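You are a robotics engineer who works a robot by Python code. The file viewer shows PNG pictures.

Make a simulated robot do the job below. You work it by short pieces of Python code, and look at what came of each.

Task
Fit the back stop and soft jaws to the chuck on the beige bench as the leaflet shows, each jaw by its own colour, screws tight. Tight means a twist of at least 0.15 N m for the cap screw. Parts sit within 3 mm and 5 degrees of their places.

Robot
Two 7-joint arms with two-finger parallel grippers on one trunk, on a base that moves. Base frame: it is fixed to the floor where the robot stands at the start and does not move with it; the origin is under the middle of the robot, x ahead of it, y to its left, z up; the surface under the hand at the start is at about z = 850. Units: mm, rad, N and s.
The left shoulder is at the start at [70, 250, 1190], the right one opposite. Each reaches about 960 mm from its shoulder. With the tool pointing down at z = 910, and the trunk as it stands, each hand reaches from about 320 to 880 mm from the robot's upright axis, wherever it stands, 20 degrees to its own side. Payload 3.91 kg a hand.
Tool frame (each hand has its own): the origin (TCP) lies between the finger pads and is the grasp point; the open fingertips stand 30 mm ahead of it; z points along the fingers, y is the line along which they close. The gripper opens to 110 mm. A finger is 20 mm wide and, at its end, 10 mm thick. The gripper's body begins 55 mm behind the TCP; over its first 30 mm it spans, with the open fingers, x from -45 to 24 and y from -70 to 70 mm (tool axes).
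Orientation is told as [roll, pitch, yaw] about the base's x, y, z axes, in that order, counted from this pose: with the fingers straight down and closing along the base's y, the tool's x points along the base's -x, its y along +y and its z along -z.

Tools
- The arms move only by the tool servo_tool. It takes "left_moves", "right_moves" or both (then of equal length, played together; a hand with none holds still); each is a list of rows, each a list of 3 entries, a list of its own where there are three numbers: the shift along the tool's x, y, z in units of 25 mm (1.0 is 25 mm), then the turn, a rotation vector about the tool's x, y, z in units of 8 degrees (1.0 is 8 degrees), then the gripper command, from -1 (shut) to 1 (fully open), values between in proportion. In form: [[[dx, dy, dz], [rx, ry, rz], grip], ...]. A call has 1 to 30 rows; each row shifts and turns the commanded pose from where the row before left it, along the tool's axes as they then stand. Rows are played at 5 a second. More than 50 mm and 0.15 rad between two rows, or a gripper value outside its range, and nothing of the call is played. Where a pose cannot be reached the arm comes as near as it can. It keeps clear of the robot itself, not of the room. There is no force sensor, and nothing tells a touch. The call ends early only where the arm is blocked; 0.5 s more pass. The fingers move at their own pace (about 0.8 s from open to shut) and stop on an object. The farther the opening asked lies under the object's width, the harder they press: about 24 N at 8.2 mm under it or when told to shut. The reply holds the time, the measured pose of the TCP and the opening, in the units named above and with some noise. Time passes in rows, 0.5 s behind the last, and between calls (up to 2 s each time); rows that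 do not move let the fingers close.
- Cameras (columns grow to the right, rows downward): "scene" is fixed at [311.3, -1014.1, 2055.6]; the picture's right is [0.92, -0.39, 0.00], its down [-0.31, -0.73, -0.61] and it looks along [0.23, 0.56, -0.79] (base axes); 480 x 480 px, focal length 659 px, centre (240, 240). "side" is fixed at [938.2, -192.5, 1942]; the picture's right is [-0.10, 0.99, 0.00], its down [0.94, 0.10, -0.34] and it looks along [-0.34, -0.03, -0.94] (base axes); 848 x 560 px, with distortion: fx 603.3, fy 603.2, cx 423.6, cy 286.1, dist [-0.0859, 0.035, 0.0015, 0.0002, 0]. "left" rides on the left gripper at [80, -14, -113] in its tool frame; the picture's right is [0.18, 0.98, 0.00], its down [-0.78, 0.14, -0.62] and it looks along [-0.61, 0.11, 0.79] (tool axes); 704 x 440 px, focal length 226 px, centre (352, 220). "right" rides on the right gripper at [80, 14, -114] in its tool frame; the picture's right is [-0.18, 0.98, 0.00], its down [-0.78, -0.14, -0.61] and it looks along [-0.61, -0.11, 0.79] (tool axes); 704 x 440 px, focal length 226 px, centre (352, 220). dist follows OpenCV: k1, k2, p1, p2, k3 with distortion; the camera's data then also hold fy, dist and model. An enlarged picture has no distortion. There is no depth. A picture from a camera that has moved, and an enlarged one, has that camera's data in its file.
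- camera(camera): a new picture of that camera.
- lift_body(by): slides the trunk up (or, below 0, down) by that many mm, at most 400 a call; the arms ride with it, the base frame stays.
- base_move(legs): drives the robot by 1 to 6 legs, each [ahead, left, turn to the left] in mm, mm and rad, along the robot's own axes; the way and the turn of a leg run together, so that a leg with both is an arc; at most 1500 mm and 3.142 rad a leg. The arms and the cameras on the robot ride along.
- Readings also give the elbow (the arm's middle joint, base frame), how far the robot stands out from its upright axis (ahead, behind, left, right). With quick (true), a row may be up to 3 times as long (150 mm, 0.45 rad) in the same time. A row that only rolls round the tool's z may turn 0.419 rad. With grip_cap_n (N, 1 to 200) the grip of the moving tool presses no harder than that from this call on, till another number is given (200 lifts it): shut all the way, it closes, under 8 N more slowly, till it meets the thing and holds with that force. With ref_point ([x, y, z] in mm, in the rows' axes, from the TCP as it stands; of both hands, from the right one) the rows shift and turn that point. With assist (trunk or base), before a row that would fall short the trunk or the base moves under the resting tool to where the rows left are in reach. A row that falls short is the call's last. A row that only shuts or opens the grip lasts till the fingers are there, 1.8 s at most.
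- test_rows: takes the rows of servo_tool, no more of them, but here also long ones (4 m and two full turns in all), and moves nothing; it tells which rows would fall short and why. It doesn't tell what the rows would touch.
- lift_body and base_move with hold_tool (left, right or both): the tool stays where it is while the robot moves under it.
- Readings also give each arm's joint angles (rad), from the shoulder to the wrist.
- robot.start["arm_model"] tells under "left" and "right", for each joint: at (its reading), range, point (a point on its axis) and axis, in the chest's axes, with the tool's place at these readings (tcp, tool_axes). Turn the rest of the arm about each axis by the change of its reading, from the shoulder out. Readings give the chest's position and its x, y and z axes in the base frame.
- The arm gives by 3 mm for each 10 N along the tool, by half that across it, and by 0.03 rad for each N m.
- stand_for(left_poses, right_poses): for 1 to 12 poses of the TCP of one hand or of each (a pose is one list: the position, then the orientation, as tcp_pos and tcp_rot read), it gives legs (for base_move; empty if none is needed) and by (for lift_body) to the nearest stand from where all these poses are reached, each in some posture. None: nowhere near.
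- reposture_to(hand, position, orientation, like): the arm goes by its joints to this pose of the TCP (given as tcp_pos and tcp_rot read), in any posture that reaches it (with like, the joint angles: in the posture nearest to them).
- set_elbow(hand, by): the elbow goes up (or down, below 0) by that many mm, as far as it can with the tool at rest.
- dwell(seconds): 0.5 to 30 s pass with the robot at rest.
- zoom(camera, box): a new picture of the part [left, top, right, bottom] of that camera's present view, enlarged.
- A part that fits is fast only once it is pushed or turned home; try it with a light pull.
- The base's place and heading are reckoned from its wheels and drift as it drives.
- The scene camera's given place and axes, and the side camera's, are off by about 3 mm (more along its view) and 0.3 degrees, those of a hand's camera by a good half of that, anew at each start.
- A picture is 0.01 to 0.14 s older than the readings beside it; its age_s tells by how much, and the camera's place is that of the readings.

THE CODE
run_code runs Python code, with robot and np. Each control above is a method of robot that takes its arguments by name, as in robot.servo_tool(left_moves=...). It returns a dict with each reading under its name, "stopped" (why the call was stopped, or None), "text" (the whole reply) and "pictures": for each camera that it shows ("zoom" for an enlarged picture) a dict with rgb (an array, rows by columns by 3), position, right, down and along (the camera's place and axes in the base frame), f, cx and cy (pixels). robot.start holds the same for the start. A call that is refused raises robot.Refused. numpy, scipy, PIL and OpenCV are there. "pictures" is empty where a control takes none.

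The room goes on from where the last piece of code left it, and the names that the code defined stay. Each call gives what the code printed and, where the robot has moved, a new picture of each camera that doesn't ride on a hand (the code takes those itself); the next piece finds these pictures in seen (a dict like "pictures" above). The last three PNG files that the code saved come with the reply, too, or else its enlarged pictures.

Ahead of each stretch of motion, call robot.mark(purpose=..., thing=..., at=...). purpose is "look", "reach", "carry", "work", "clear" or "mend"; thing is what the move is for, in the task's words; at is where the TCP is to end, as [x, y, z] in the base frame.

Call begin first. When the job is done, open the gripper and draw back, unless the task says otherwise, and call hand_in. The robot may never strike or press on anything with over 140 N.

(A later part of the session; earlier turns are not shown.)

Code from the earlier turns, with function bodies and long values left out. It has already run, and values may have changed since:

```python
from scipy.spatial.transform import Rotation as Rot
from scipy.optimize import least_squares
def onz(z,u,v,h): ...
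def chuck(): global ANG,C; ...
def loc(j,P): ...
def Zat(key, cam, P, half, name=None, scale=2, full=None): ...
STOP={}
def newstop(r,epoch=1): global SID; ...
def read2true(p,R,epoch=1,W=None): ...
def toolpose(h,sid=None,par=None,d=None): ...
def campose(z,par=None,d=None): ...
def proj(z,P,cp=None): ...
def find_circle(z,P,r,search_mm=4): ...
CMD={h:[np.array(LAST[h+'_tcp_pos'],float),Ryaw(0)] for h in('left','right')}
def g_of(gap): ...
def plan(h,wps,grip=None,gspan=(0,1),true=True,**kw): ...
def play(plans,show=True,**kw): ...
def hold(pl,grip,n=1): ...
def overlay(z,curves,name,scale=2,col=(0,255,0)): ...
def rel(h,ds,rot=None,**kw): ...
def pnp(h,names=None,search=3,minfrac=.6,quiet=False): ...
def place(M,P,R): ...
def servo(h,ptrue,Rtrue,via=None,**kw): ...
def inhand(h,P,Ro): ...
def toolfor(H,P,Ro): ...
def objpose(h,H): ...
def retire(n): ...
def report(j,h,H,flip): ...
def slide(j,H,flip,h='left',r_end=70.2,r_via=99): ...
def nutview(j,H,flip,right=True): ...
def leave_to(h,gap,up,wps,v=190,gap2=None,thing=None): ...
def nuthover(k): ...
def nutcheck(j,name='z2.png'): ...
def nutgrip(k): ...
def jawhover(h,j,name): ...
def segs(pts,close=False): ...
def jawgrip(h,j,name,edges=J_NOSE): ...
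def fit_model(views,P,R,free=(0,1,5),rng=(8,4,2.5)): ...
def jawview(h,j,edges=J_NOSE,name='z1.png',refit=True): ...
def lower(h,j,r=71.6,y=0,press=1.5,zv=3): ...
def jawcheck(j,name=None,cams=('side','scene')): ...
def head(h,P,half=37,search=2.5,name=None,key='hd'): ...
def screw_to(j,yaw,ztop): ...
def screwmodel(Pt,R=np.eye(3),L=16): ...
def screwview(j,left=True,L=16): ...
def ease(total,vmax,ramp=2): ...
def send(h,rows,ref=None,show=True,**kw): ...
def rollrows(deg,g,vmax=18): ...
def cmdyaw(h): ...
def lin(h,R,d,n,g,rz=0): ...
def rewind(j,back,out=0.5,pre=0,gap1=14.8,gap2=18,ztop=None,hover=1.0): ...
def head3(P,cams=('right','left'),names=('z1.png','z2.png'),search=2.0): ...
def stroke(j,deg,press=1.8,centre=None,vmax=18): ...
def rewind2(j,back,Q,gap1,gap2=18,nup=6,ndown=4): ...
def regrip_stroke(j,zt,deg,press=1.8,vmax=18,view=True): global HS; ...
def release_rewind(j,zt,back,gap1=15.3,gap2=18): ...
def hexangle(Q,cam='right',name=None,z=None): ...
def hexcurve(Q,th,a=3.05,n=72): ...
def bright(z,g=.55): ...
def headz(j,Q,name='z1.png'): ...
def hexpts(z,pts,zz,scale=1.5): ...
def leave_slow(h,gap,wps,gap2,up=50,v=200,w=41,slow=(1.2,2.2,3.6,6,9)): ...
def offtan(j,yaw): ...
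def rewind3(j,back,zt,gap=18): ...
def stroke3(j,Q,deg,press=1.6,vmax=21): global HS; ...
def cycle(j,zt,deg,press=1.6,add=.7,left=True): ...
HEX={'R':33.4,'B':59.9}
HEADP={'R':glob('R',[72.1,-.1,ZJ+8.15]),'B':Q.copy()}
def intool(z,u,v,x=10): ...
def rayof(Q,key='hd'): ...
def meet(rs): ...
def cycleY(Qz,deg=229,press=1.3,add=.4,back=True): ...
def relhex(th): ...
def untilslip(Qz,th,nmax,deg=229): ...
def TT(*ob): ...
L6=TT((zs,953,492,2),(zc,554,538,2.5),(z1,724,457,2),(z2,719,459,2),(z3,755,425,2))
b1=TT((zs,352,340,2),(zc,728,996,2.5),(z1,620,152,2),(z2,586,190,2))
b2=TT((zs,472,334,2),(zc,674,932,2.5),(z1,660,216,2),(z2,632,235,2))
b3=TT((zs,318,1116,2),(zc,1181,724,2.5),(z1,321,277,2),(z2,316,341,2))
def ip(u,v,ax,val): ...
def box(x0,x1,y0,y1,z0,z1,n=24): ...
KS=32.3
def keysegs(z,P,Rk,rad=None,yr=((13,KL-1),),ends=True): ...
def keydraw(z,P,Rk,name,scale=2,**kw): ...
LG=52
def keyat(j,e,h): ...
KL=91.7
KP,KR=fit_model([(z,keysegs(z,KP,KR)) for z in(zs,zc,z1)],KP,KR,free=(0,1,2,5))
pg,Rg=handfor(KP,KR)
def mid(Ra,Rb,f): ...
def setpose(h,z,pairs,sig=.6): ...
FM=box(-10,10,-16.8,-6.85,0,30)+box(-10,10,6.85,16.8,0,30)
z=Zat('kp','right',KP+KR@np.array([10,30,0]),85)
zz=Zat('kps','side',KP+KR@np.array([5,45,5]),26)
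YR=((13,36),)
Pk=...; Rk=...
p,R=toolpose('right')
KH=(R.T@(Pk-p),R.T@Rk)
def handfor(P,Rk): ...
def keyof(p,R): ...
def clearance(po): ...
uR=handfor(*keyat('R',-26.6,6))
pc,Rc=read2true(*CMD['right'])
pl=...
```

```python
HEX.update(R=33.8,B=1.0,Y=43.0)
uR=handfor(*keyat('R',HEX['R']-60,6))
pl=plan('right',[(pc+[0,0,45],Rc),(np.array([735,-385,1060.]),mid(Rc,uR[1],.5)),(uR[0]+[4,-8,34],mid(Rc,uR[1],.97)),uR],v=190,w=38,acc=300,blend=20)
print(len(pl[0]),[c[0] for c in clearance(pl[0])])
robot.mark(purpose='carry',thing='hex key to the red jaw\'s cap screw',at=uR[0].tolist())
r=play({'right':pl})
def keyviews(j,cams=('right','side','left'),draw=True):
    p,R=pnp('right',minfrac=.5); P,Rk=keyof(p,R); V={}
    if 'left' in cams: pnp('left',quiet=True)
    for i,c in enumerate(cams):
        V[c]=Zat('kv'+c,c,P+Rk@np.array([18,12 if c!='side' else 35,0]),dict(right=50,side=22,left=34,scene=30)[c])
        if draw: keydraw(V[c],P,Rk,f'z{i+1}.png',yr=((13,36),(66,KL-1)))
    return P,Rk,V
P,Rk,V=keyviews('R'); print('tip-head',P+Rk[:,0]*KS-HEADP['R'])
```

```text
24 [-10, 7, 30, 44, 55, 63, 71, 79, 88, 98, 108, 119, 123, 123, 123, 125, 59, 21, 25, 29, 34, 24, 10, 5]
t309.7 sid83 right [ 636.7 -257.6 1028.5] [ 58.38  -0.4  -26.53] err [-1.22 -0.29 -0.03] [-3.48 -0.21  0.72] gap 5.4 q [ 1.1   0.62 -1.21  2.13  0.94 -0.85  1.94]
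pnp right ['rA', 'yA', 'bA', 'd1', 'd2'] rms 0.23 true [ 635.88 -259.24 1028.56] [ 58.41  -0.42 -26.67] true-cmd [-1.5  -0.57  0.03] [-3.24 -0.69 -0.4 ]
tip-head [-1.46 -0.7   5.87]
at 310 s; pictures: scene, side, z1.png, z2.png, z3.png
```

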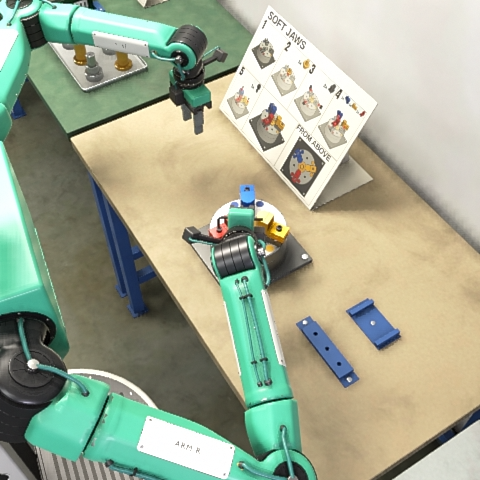

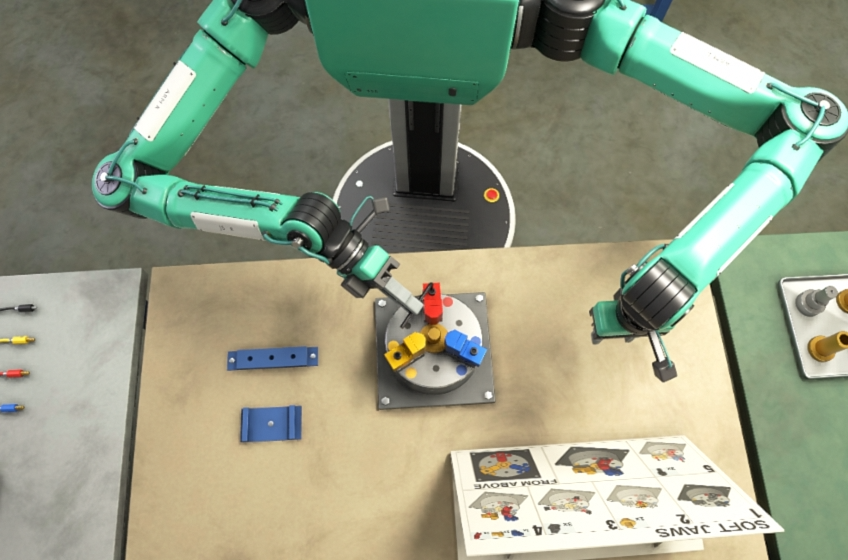

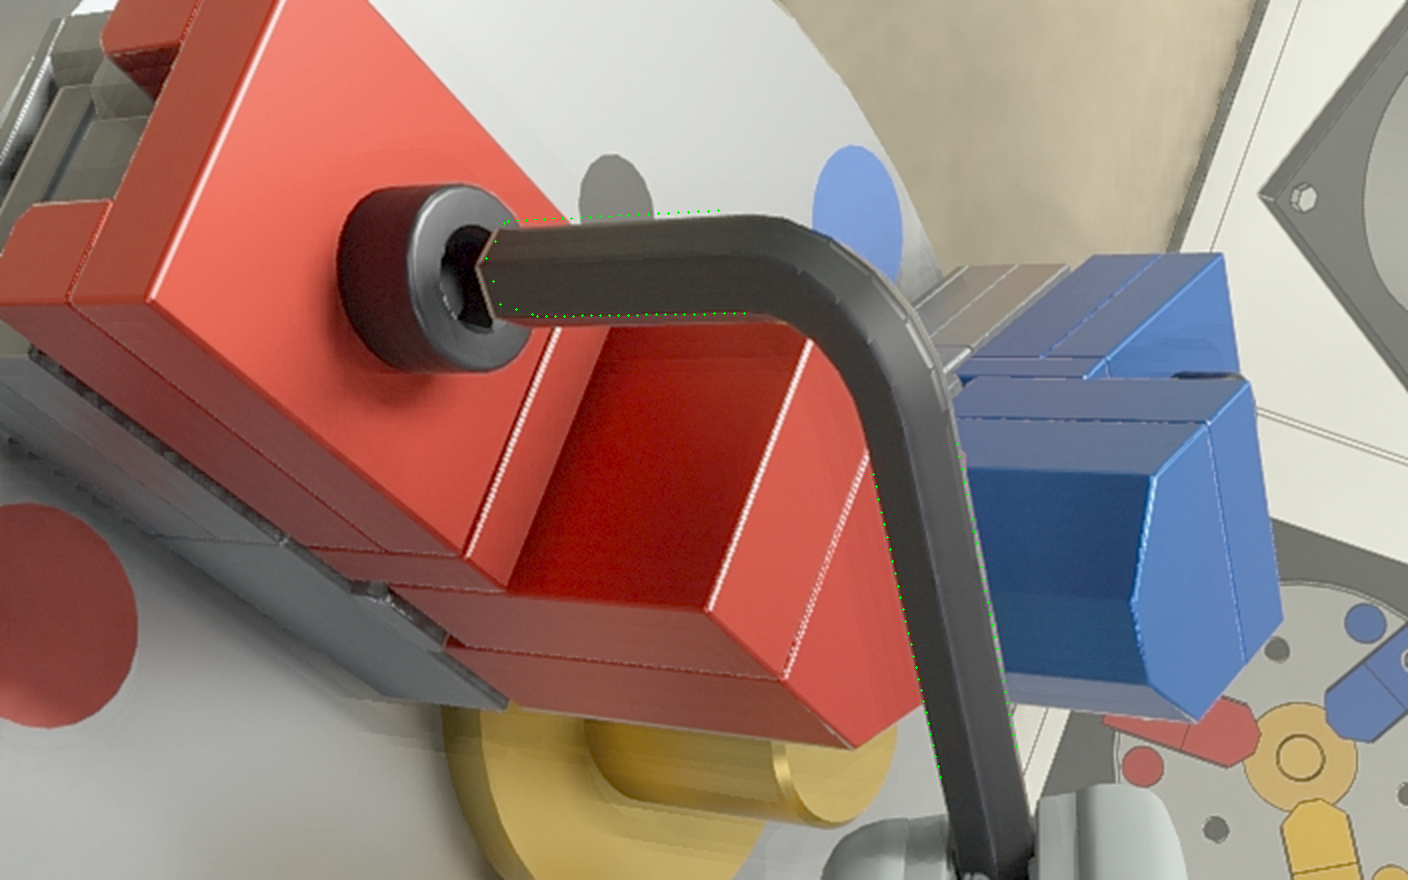

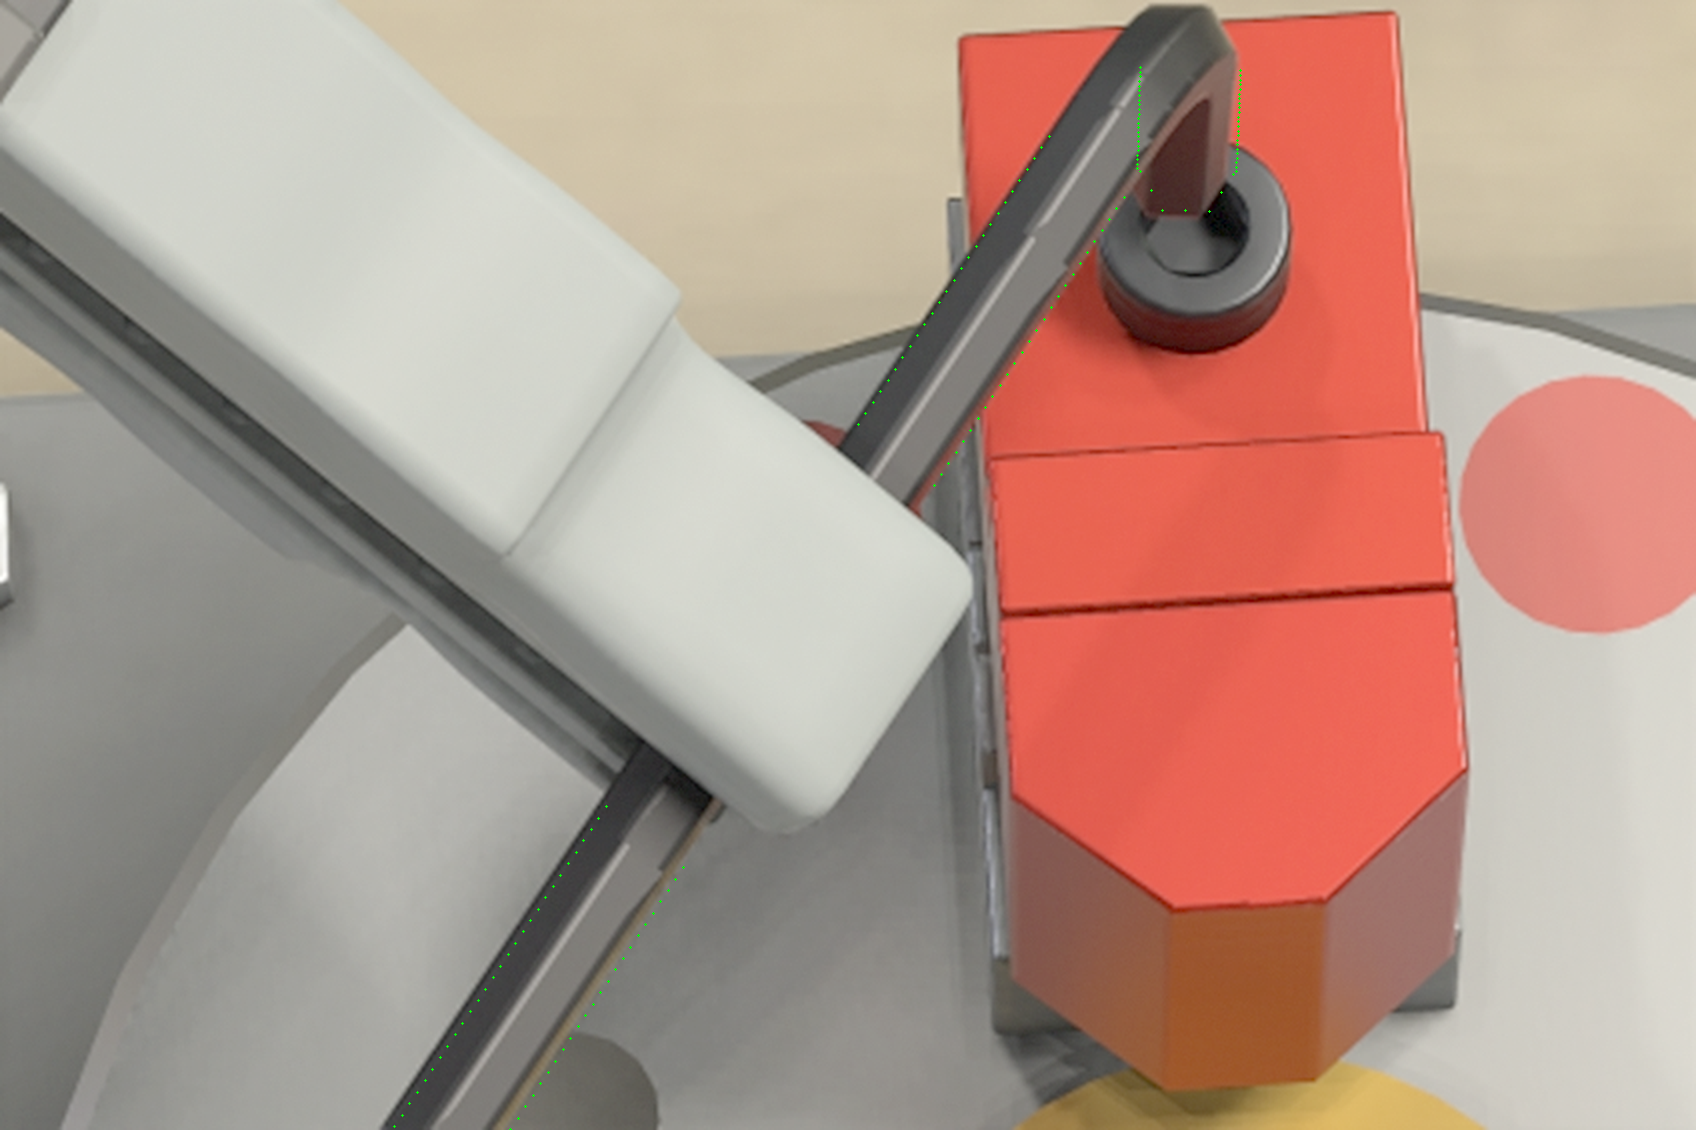

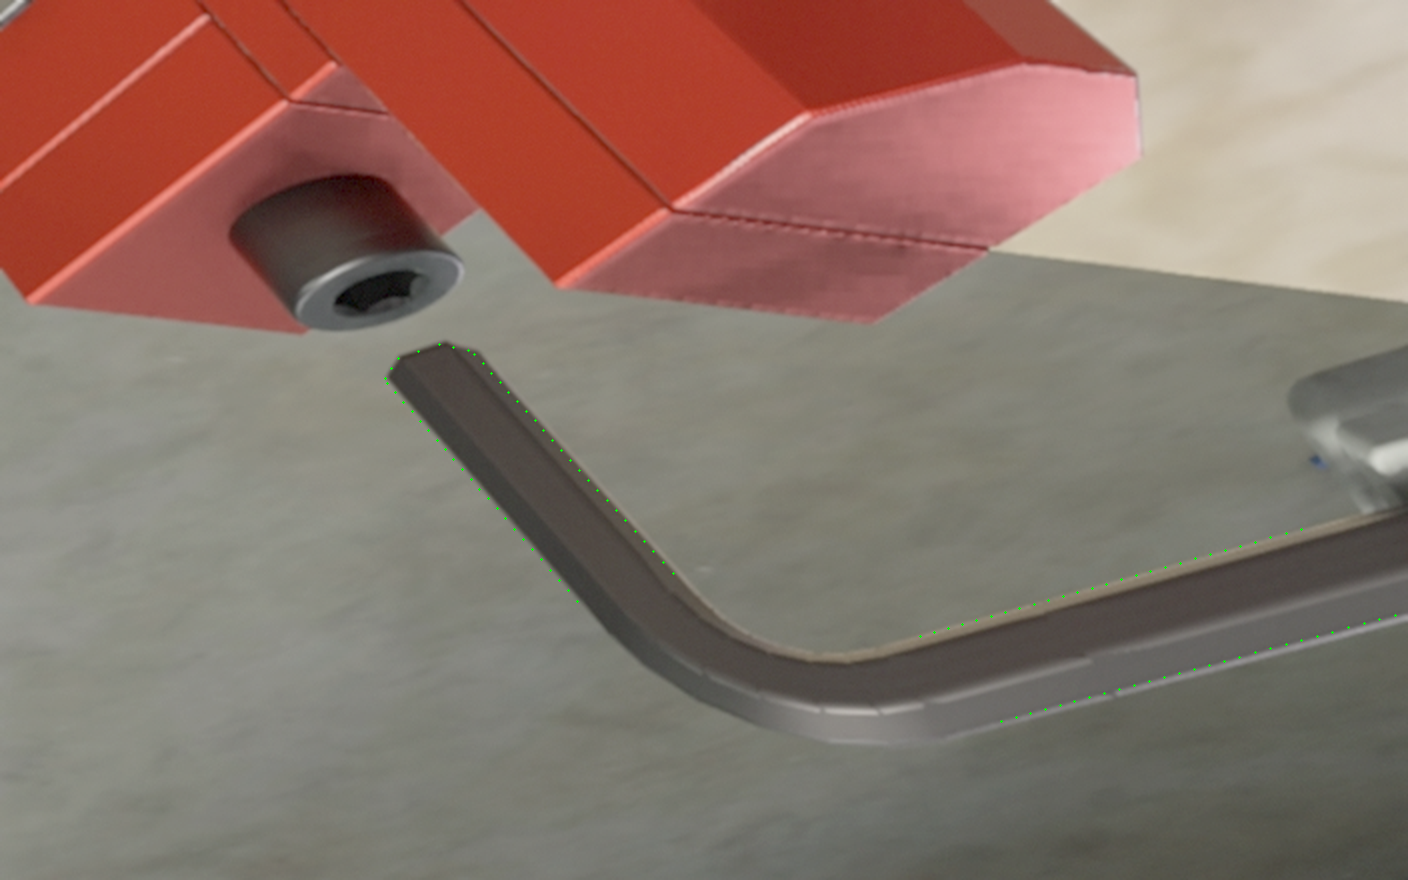

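```python
def keyfit(j,P,Rk,V,update=True,ends=True,rng=(6,4,2.5)):
    global KH
    vs=[(z,keysegs(z,P,Rk,yr=((13,36),(66,KL-1)) if c=='side' else ((13,36),),ends=ends)) for c,z in V.items()]
    if not ends: vs=[(z,[(a,b) if a[0]<11 else (a,[KS-9,*b[1:]]) for a,b in sg]) for z,sg in vs]
    P,Rk=fit_model(vs,P,Rk,free=(0,1,2,3,4,5),rng=rng)
    for i,(c,z) in enumerate(V.items()):
        cur=[np.linspace(a,b,max(3,int(np.linalg.norm(np.subtract(b,a))*1.2))) for a,b in vs[i][1]]
        overlay(bright(z),place(cur,P,Rk)+screwmodel(HEADP[j])[:2],f'z{i+1}.png',2 if c!='side' else 1.6)
    p,R=toolpose('right'); kh=(R.T@(P-p),R.T@Rk); print('in hand',kh[0],'change',np.degrees(Rot.from_matrix(kh[1]@KH[1].T).as_rotvec()))
    if update: KH=kh
    print('tip-head',P+Rk[:,0]*KS-HEADP[j],'short arm dir',Rk[:,0],'e',round(np.degrees(np.arctan2(Rk[1,1],Rk[0,1])),1),'hex',HEX[j]); return P,Rk
P,Rk=keyfit('R',P,Rk,V)
```

```text
fit [-0.03  0.    0.15] [ 0.3  -1.03  0.76] n 347 med 0.59
in hand [51.98  0.08 24.48] change [ 1.03 -0.65 -0.5 ]
tip-head [-1.4  -1.55  5.91] short arm dir [ 0.   -0.03 -1.  ] e -26.5 hex 33.8
at 310 s; pictures: z1.png, z2.png, z3.png
```

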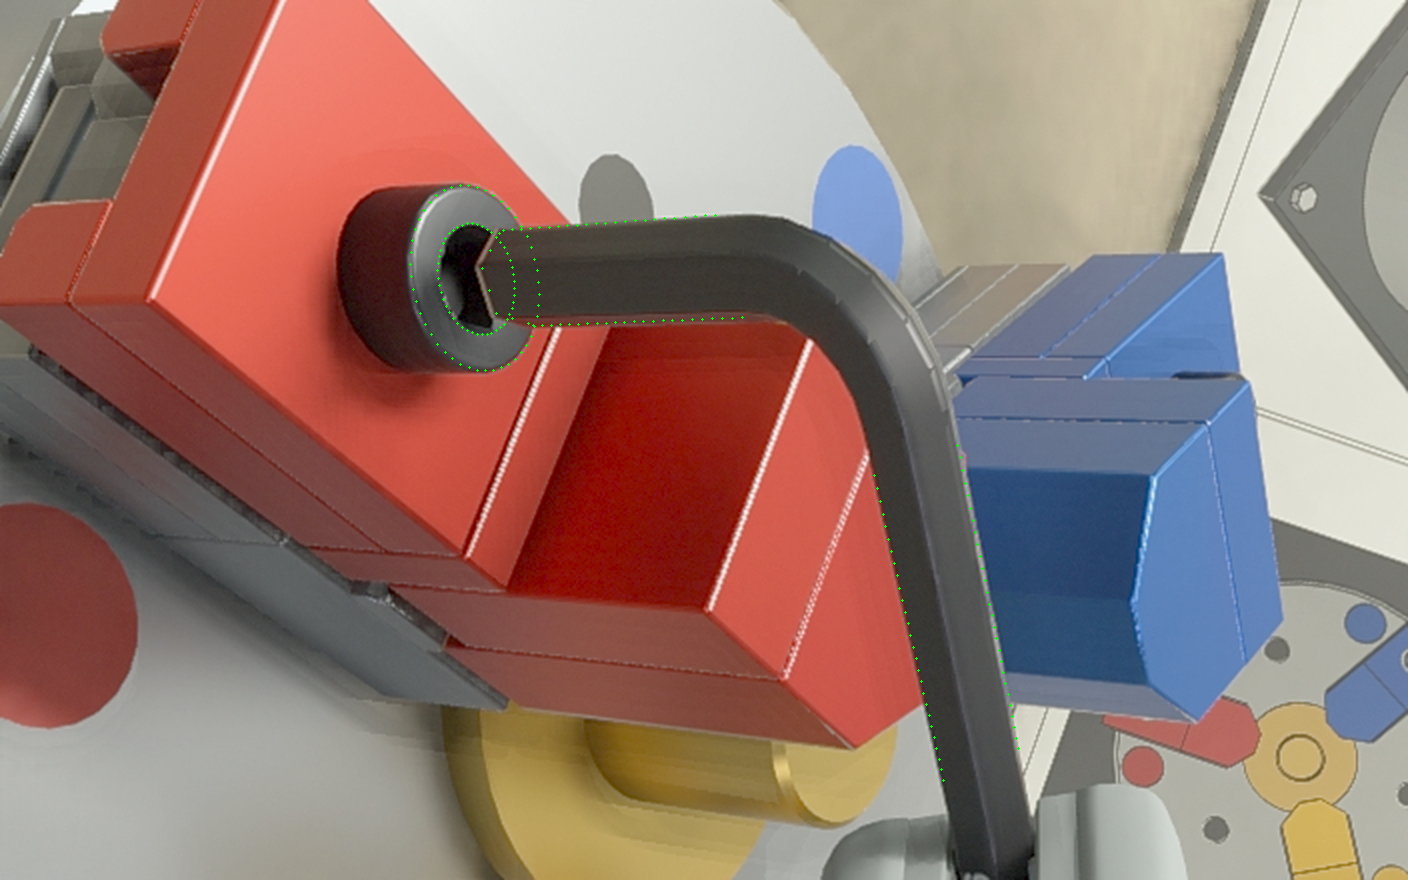

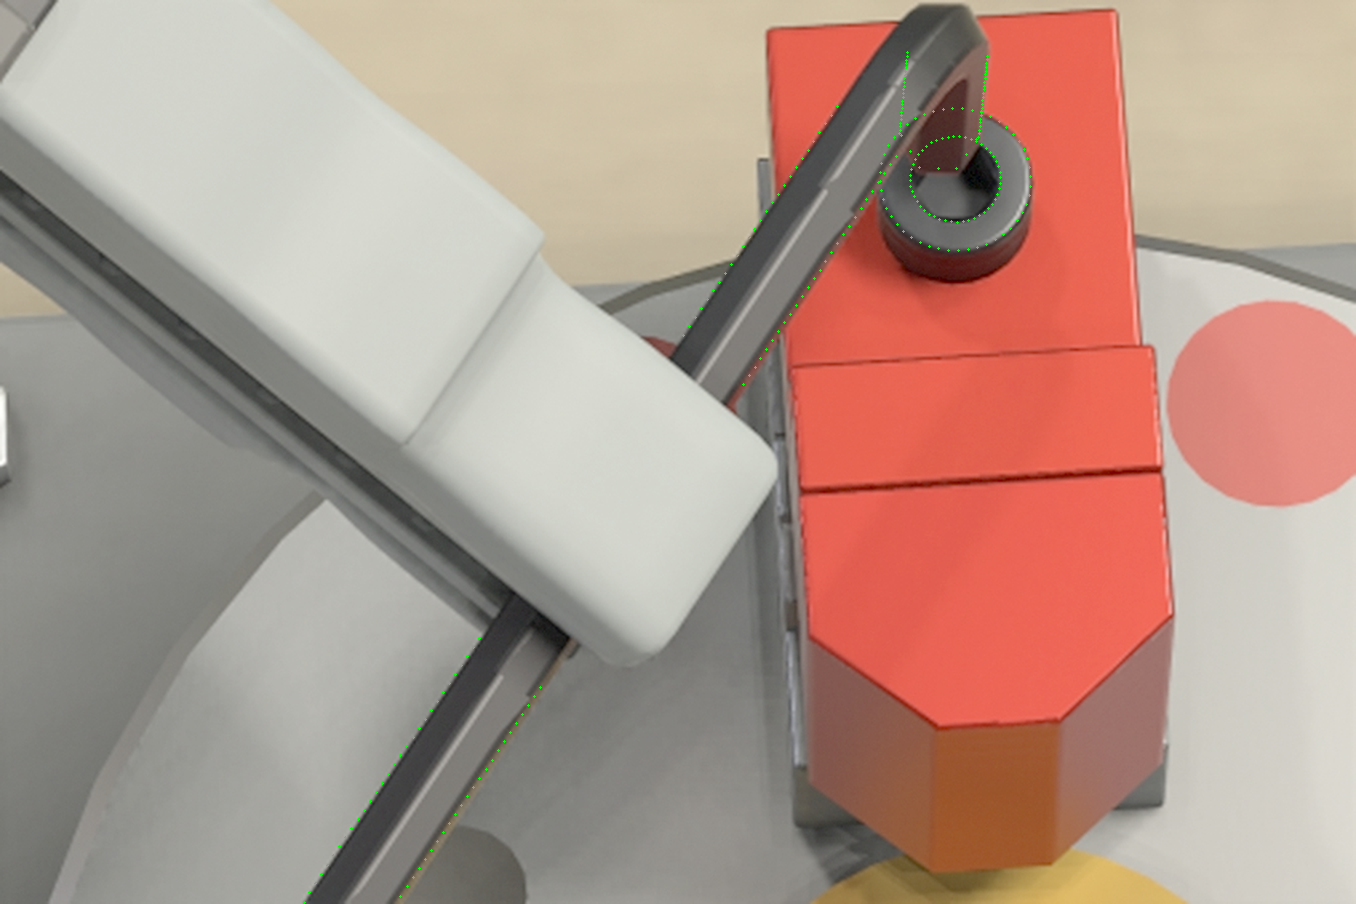

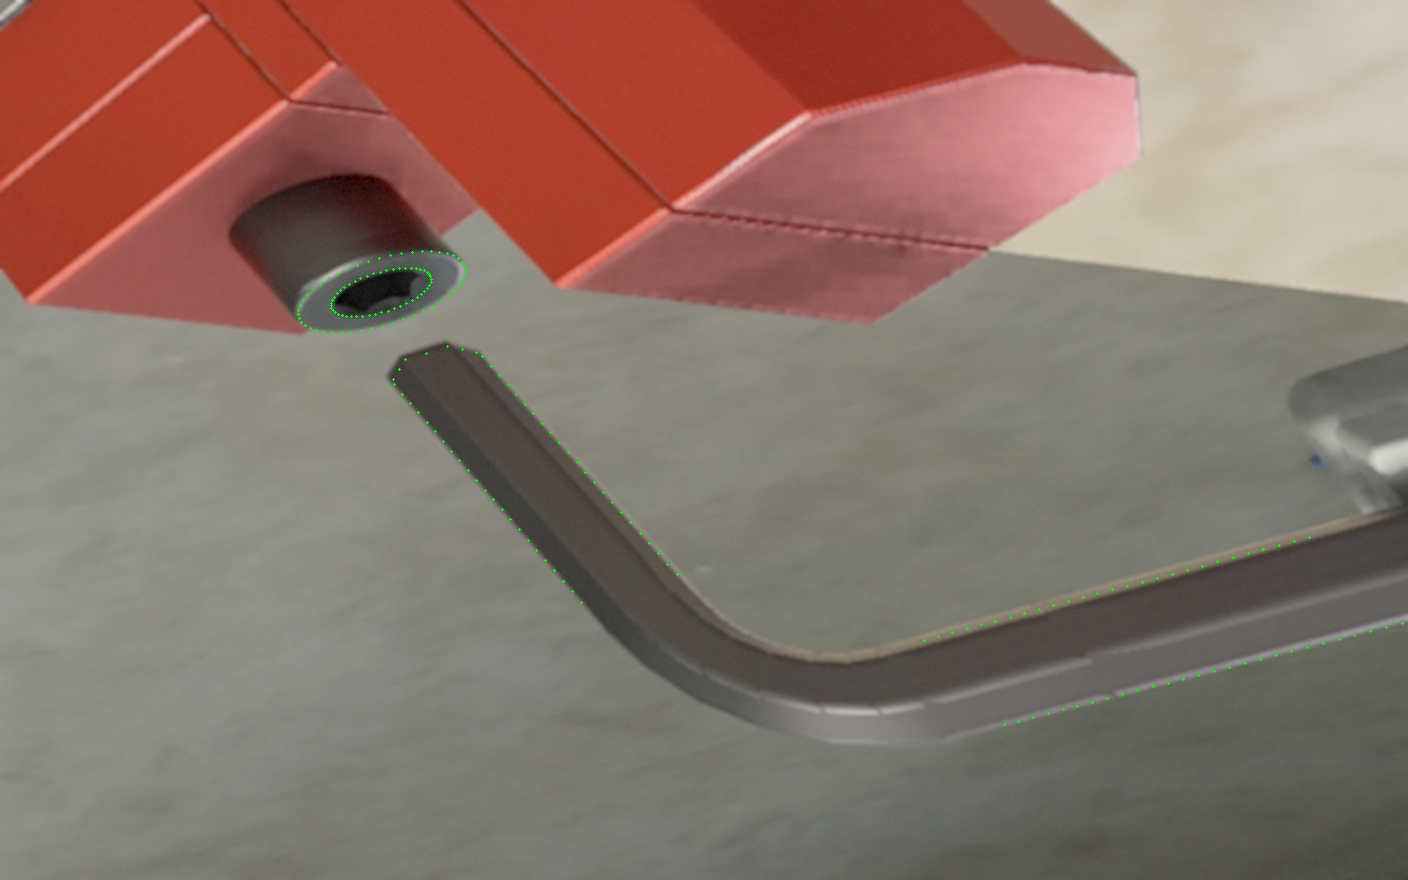

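```python
E={'R':HEX['R']-60,'B':HEX['B'],'Y':HEX['Y']-60}
u=handfor(*keyat('R',E['R'],1.3))
robot.mark(purpose='carry',thing='hex key into the red jaw\'s cap screw',at=(u[0]-[0,0,5]).tolist())
r=play({'right':servo('right',*u,v=15,w=4)})
P,Rk,V=keyviews('R',draw=False); print('tip-head (hand)',P+Rk[:,0]*KS-HEADP['R'])
P,Rk=keyfit('R',P,Rk,V,update=False,ends=False,rng=(3,2.5))
```

```text
t310.7 sid84 right [ 638.7 -257.3 1023.2] [ 59.64   0.69 -26.53] err [-1.05 -0.62  0.5 ] [-0.55  2.42 -4.96] gap 5.4 q [ 1.07  0.62 -1.2   2.12  0.94 -0.82  1.94]
pnp right ['rA', 'yA', 'bA', 'd1'] rms 0.20 true [ 638.09 -258.58 1023.15] [ 59.68   0.72 -26.64] true-cmd [-1.13 -0.54  0.45] [ 0.19  2.7  -5.62]
tip-head (hand) [0.45 0.38 1.99]
fit [ 0.32 -0.05 -0.05] [-0.02 -0.15  0.43] n 267 med 0.62
in hand [52.03 -0.17 24.68] change [ 0.15 -0.2  -0.38]
tip-head [0.6  0.26 1.67] short arm dir [ 0. -0. -1.] e -26.5 hex 33.8
at 311 s; pictures: scene, side, z1.png, z2.png, z3.png
```

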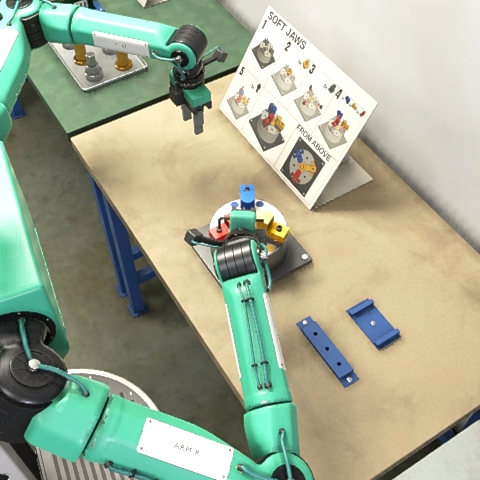

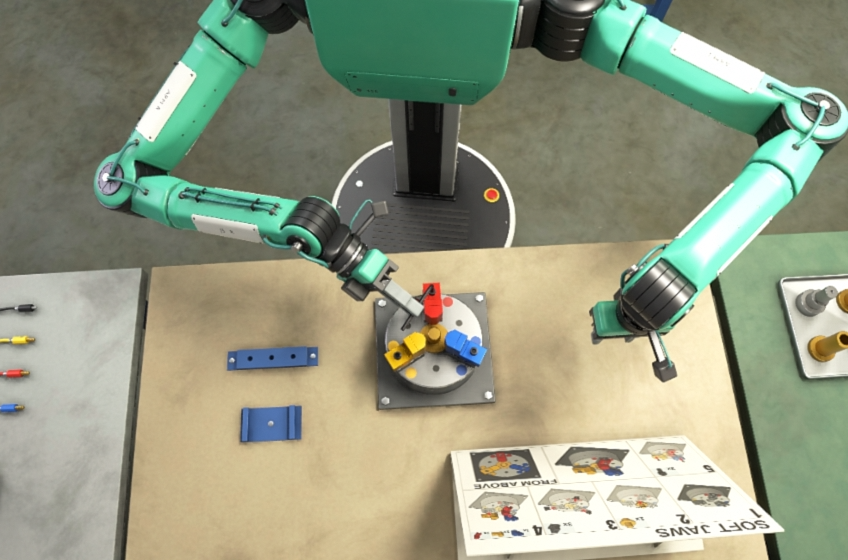

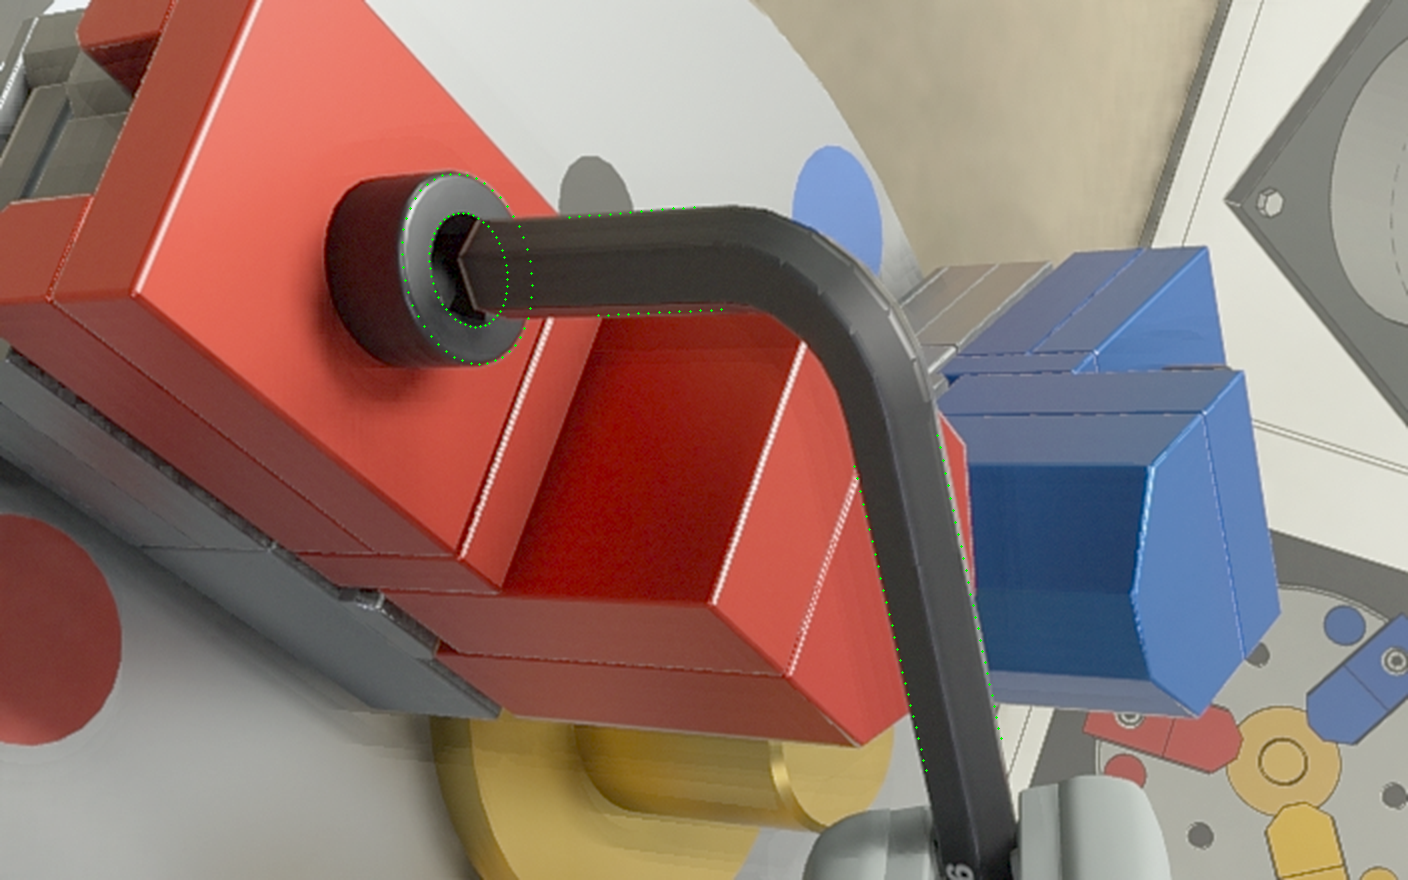

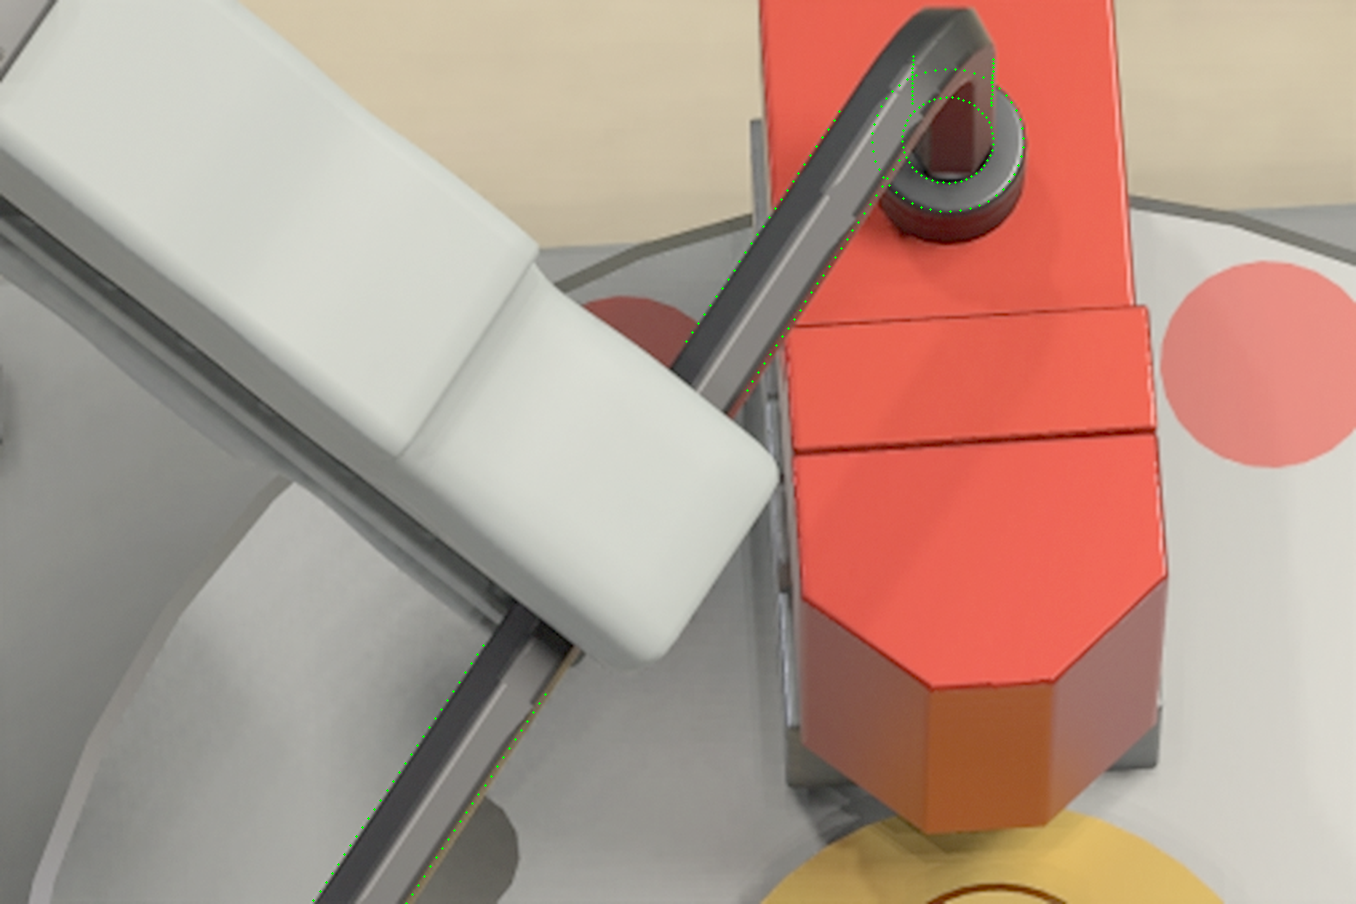

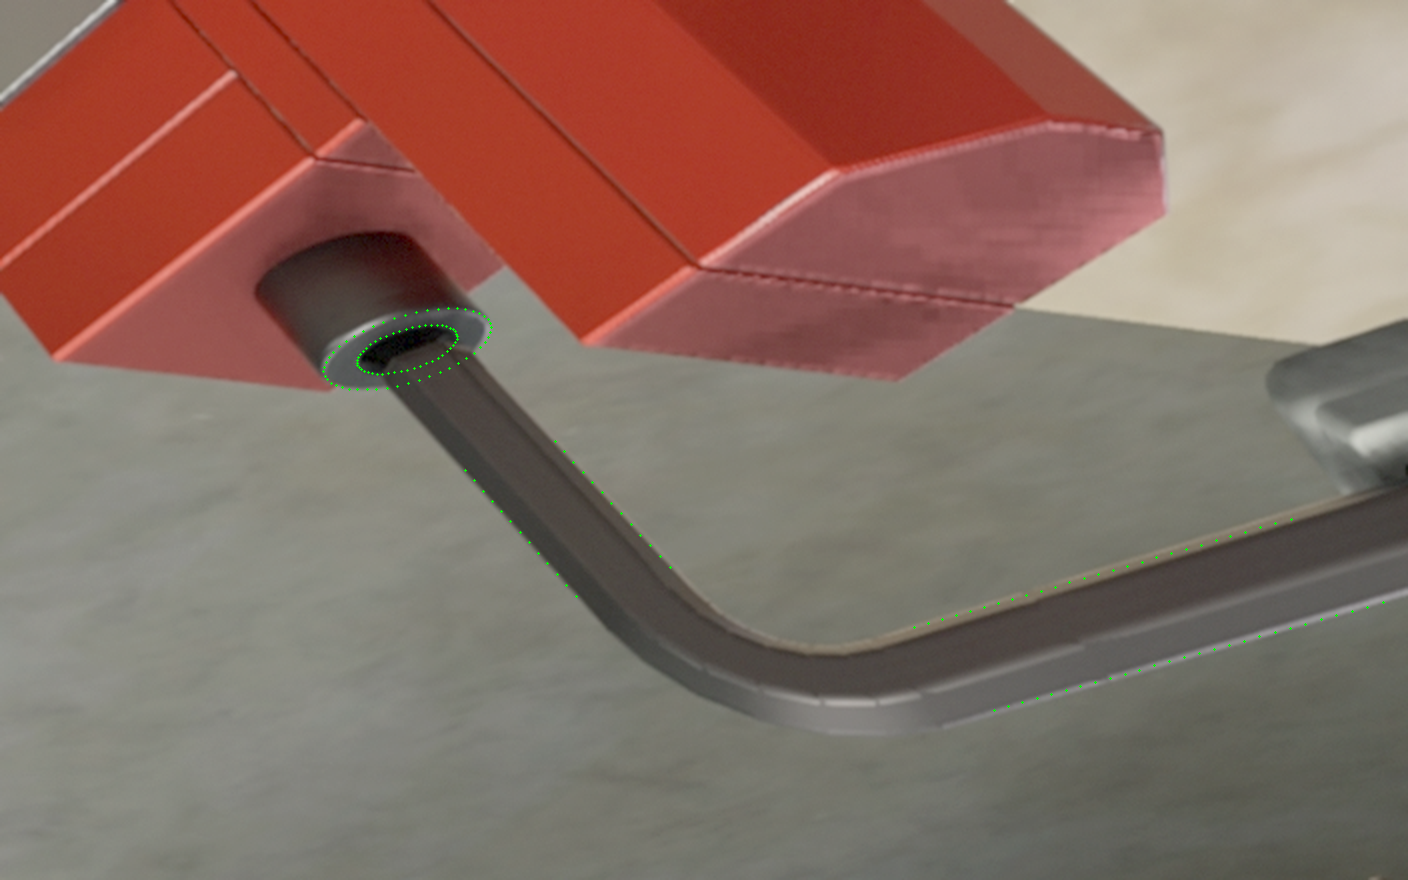

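```python
def insert(j,off,depth=4.0):
    return play({'right':rel('right',[[-off[0],-off[1],-max(off[2]-.6,.3)],[-off[0],-off[1],-off[2]-depth]],v=9,blend=.5)})
r=insert('R',np.array([.52,.3,1.8]))
P,Rk,V=keyviews('R',draw=False); print('tip-head (hand)',P+Rk[:,0]*KS-HEADP['R'])
P,Rk=keyfit('R',P,Rk,V,update=False,ends=False,rng=(8,5,3,2.5))
```

```text
t311.7 sid85 right [ 638.3 -257.7 1017.4] [ 59.64   0.86 -26.53] err [-0.93 -0.72  0.5 ] [ 0.78  5.11 -4.96] gap 5.4 q [ 1.06  0.63 -1.21  2.11  0.94 -0.81  1.93]
pnp right ['rA', 'yA', 'bA', 'd1'] rms 0.18 true [ 637.91 -258.81 1017.66] [ 59.67   0.87 -26.54] true-cmd [-0.79 -0.47  0.76] [ 1.29  5.11 -3.92]
tip-head (hand) [ 0.09  0.13 -3.36]
fit [ 0.13  0.28 -0.2 ] [ 0.2  -1.19 -0.61] n 271 med 0.51
in hand [51.71  0.07 24.71] change [1.19 0.13 0.63]
tip-head [-0.18 -0.26 -3.49] short arm dir [-0.02 -0.01 -1.  ] e -26.6 hex 33.8
at 312 s; pictures: scene, side, z1.png, z2.png, z3.png
```

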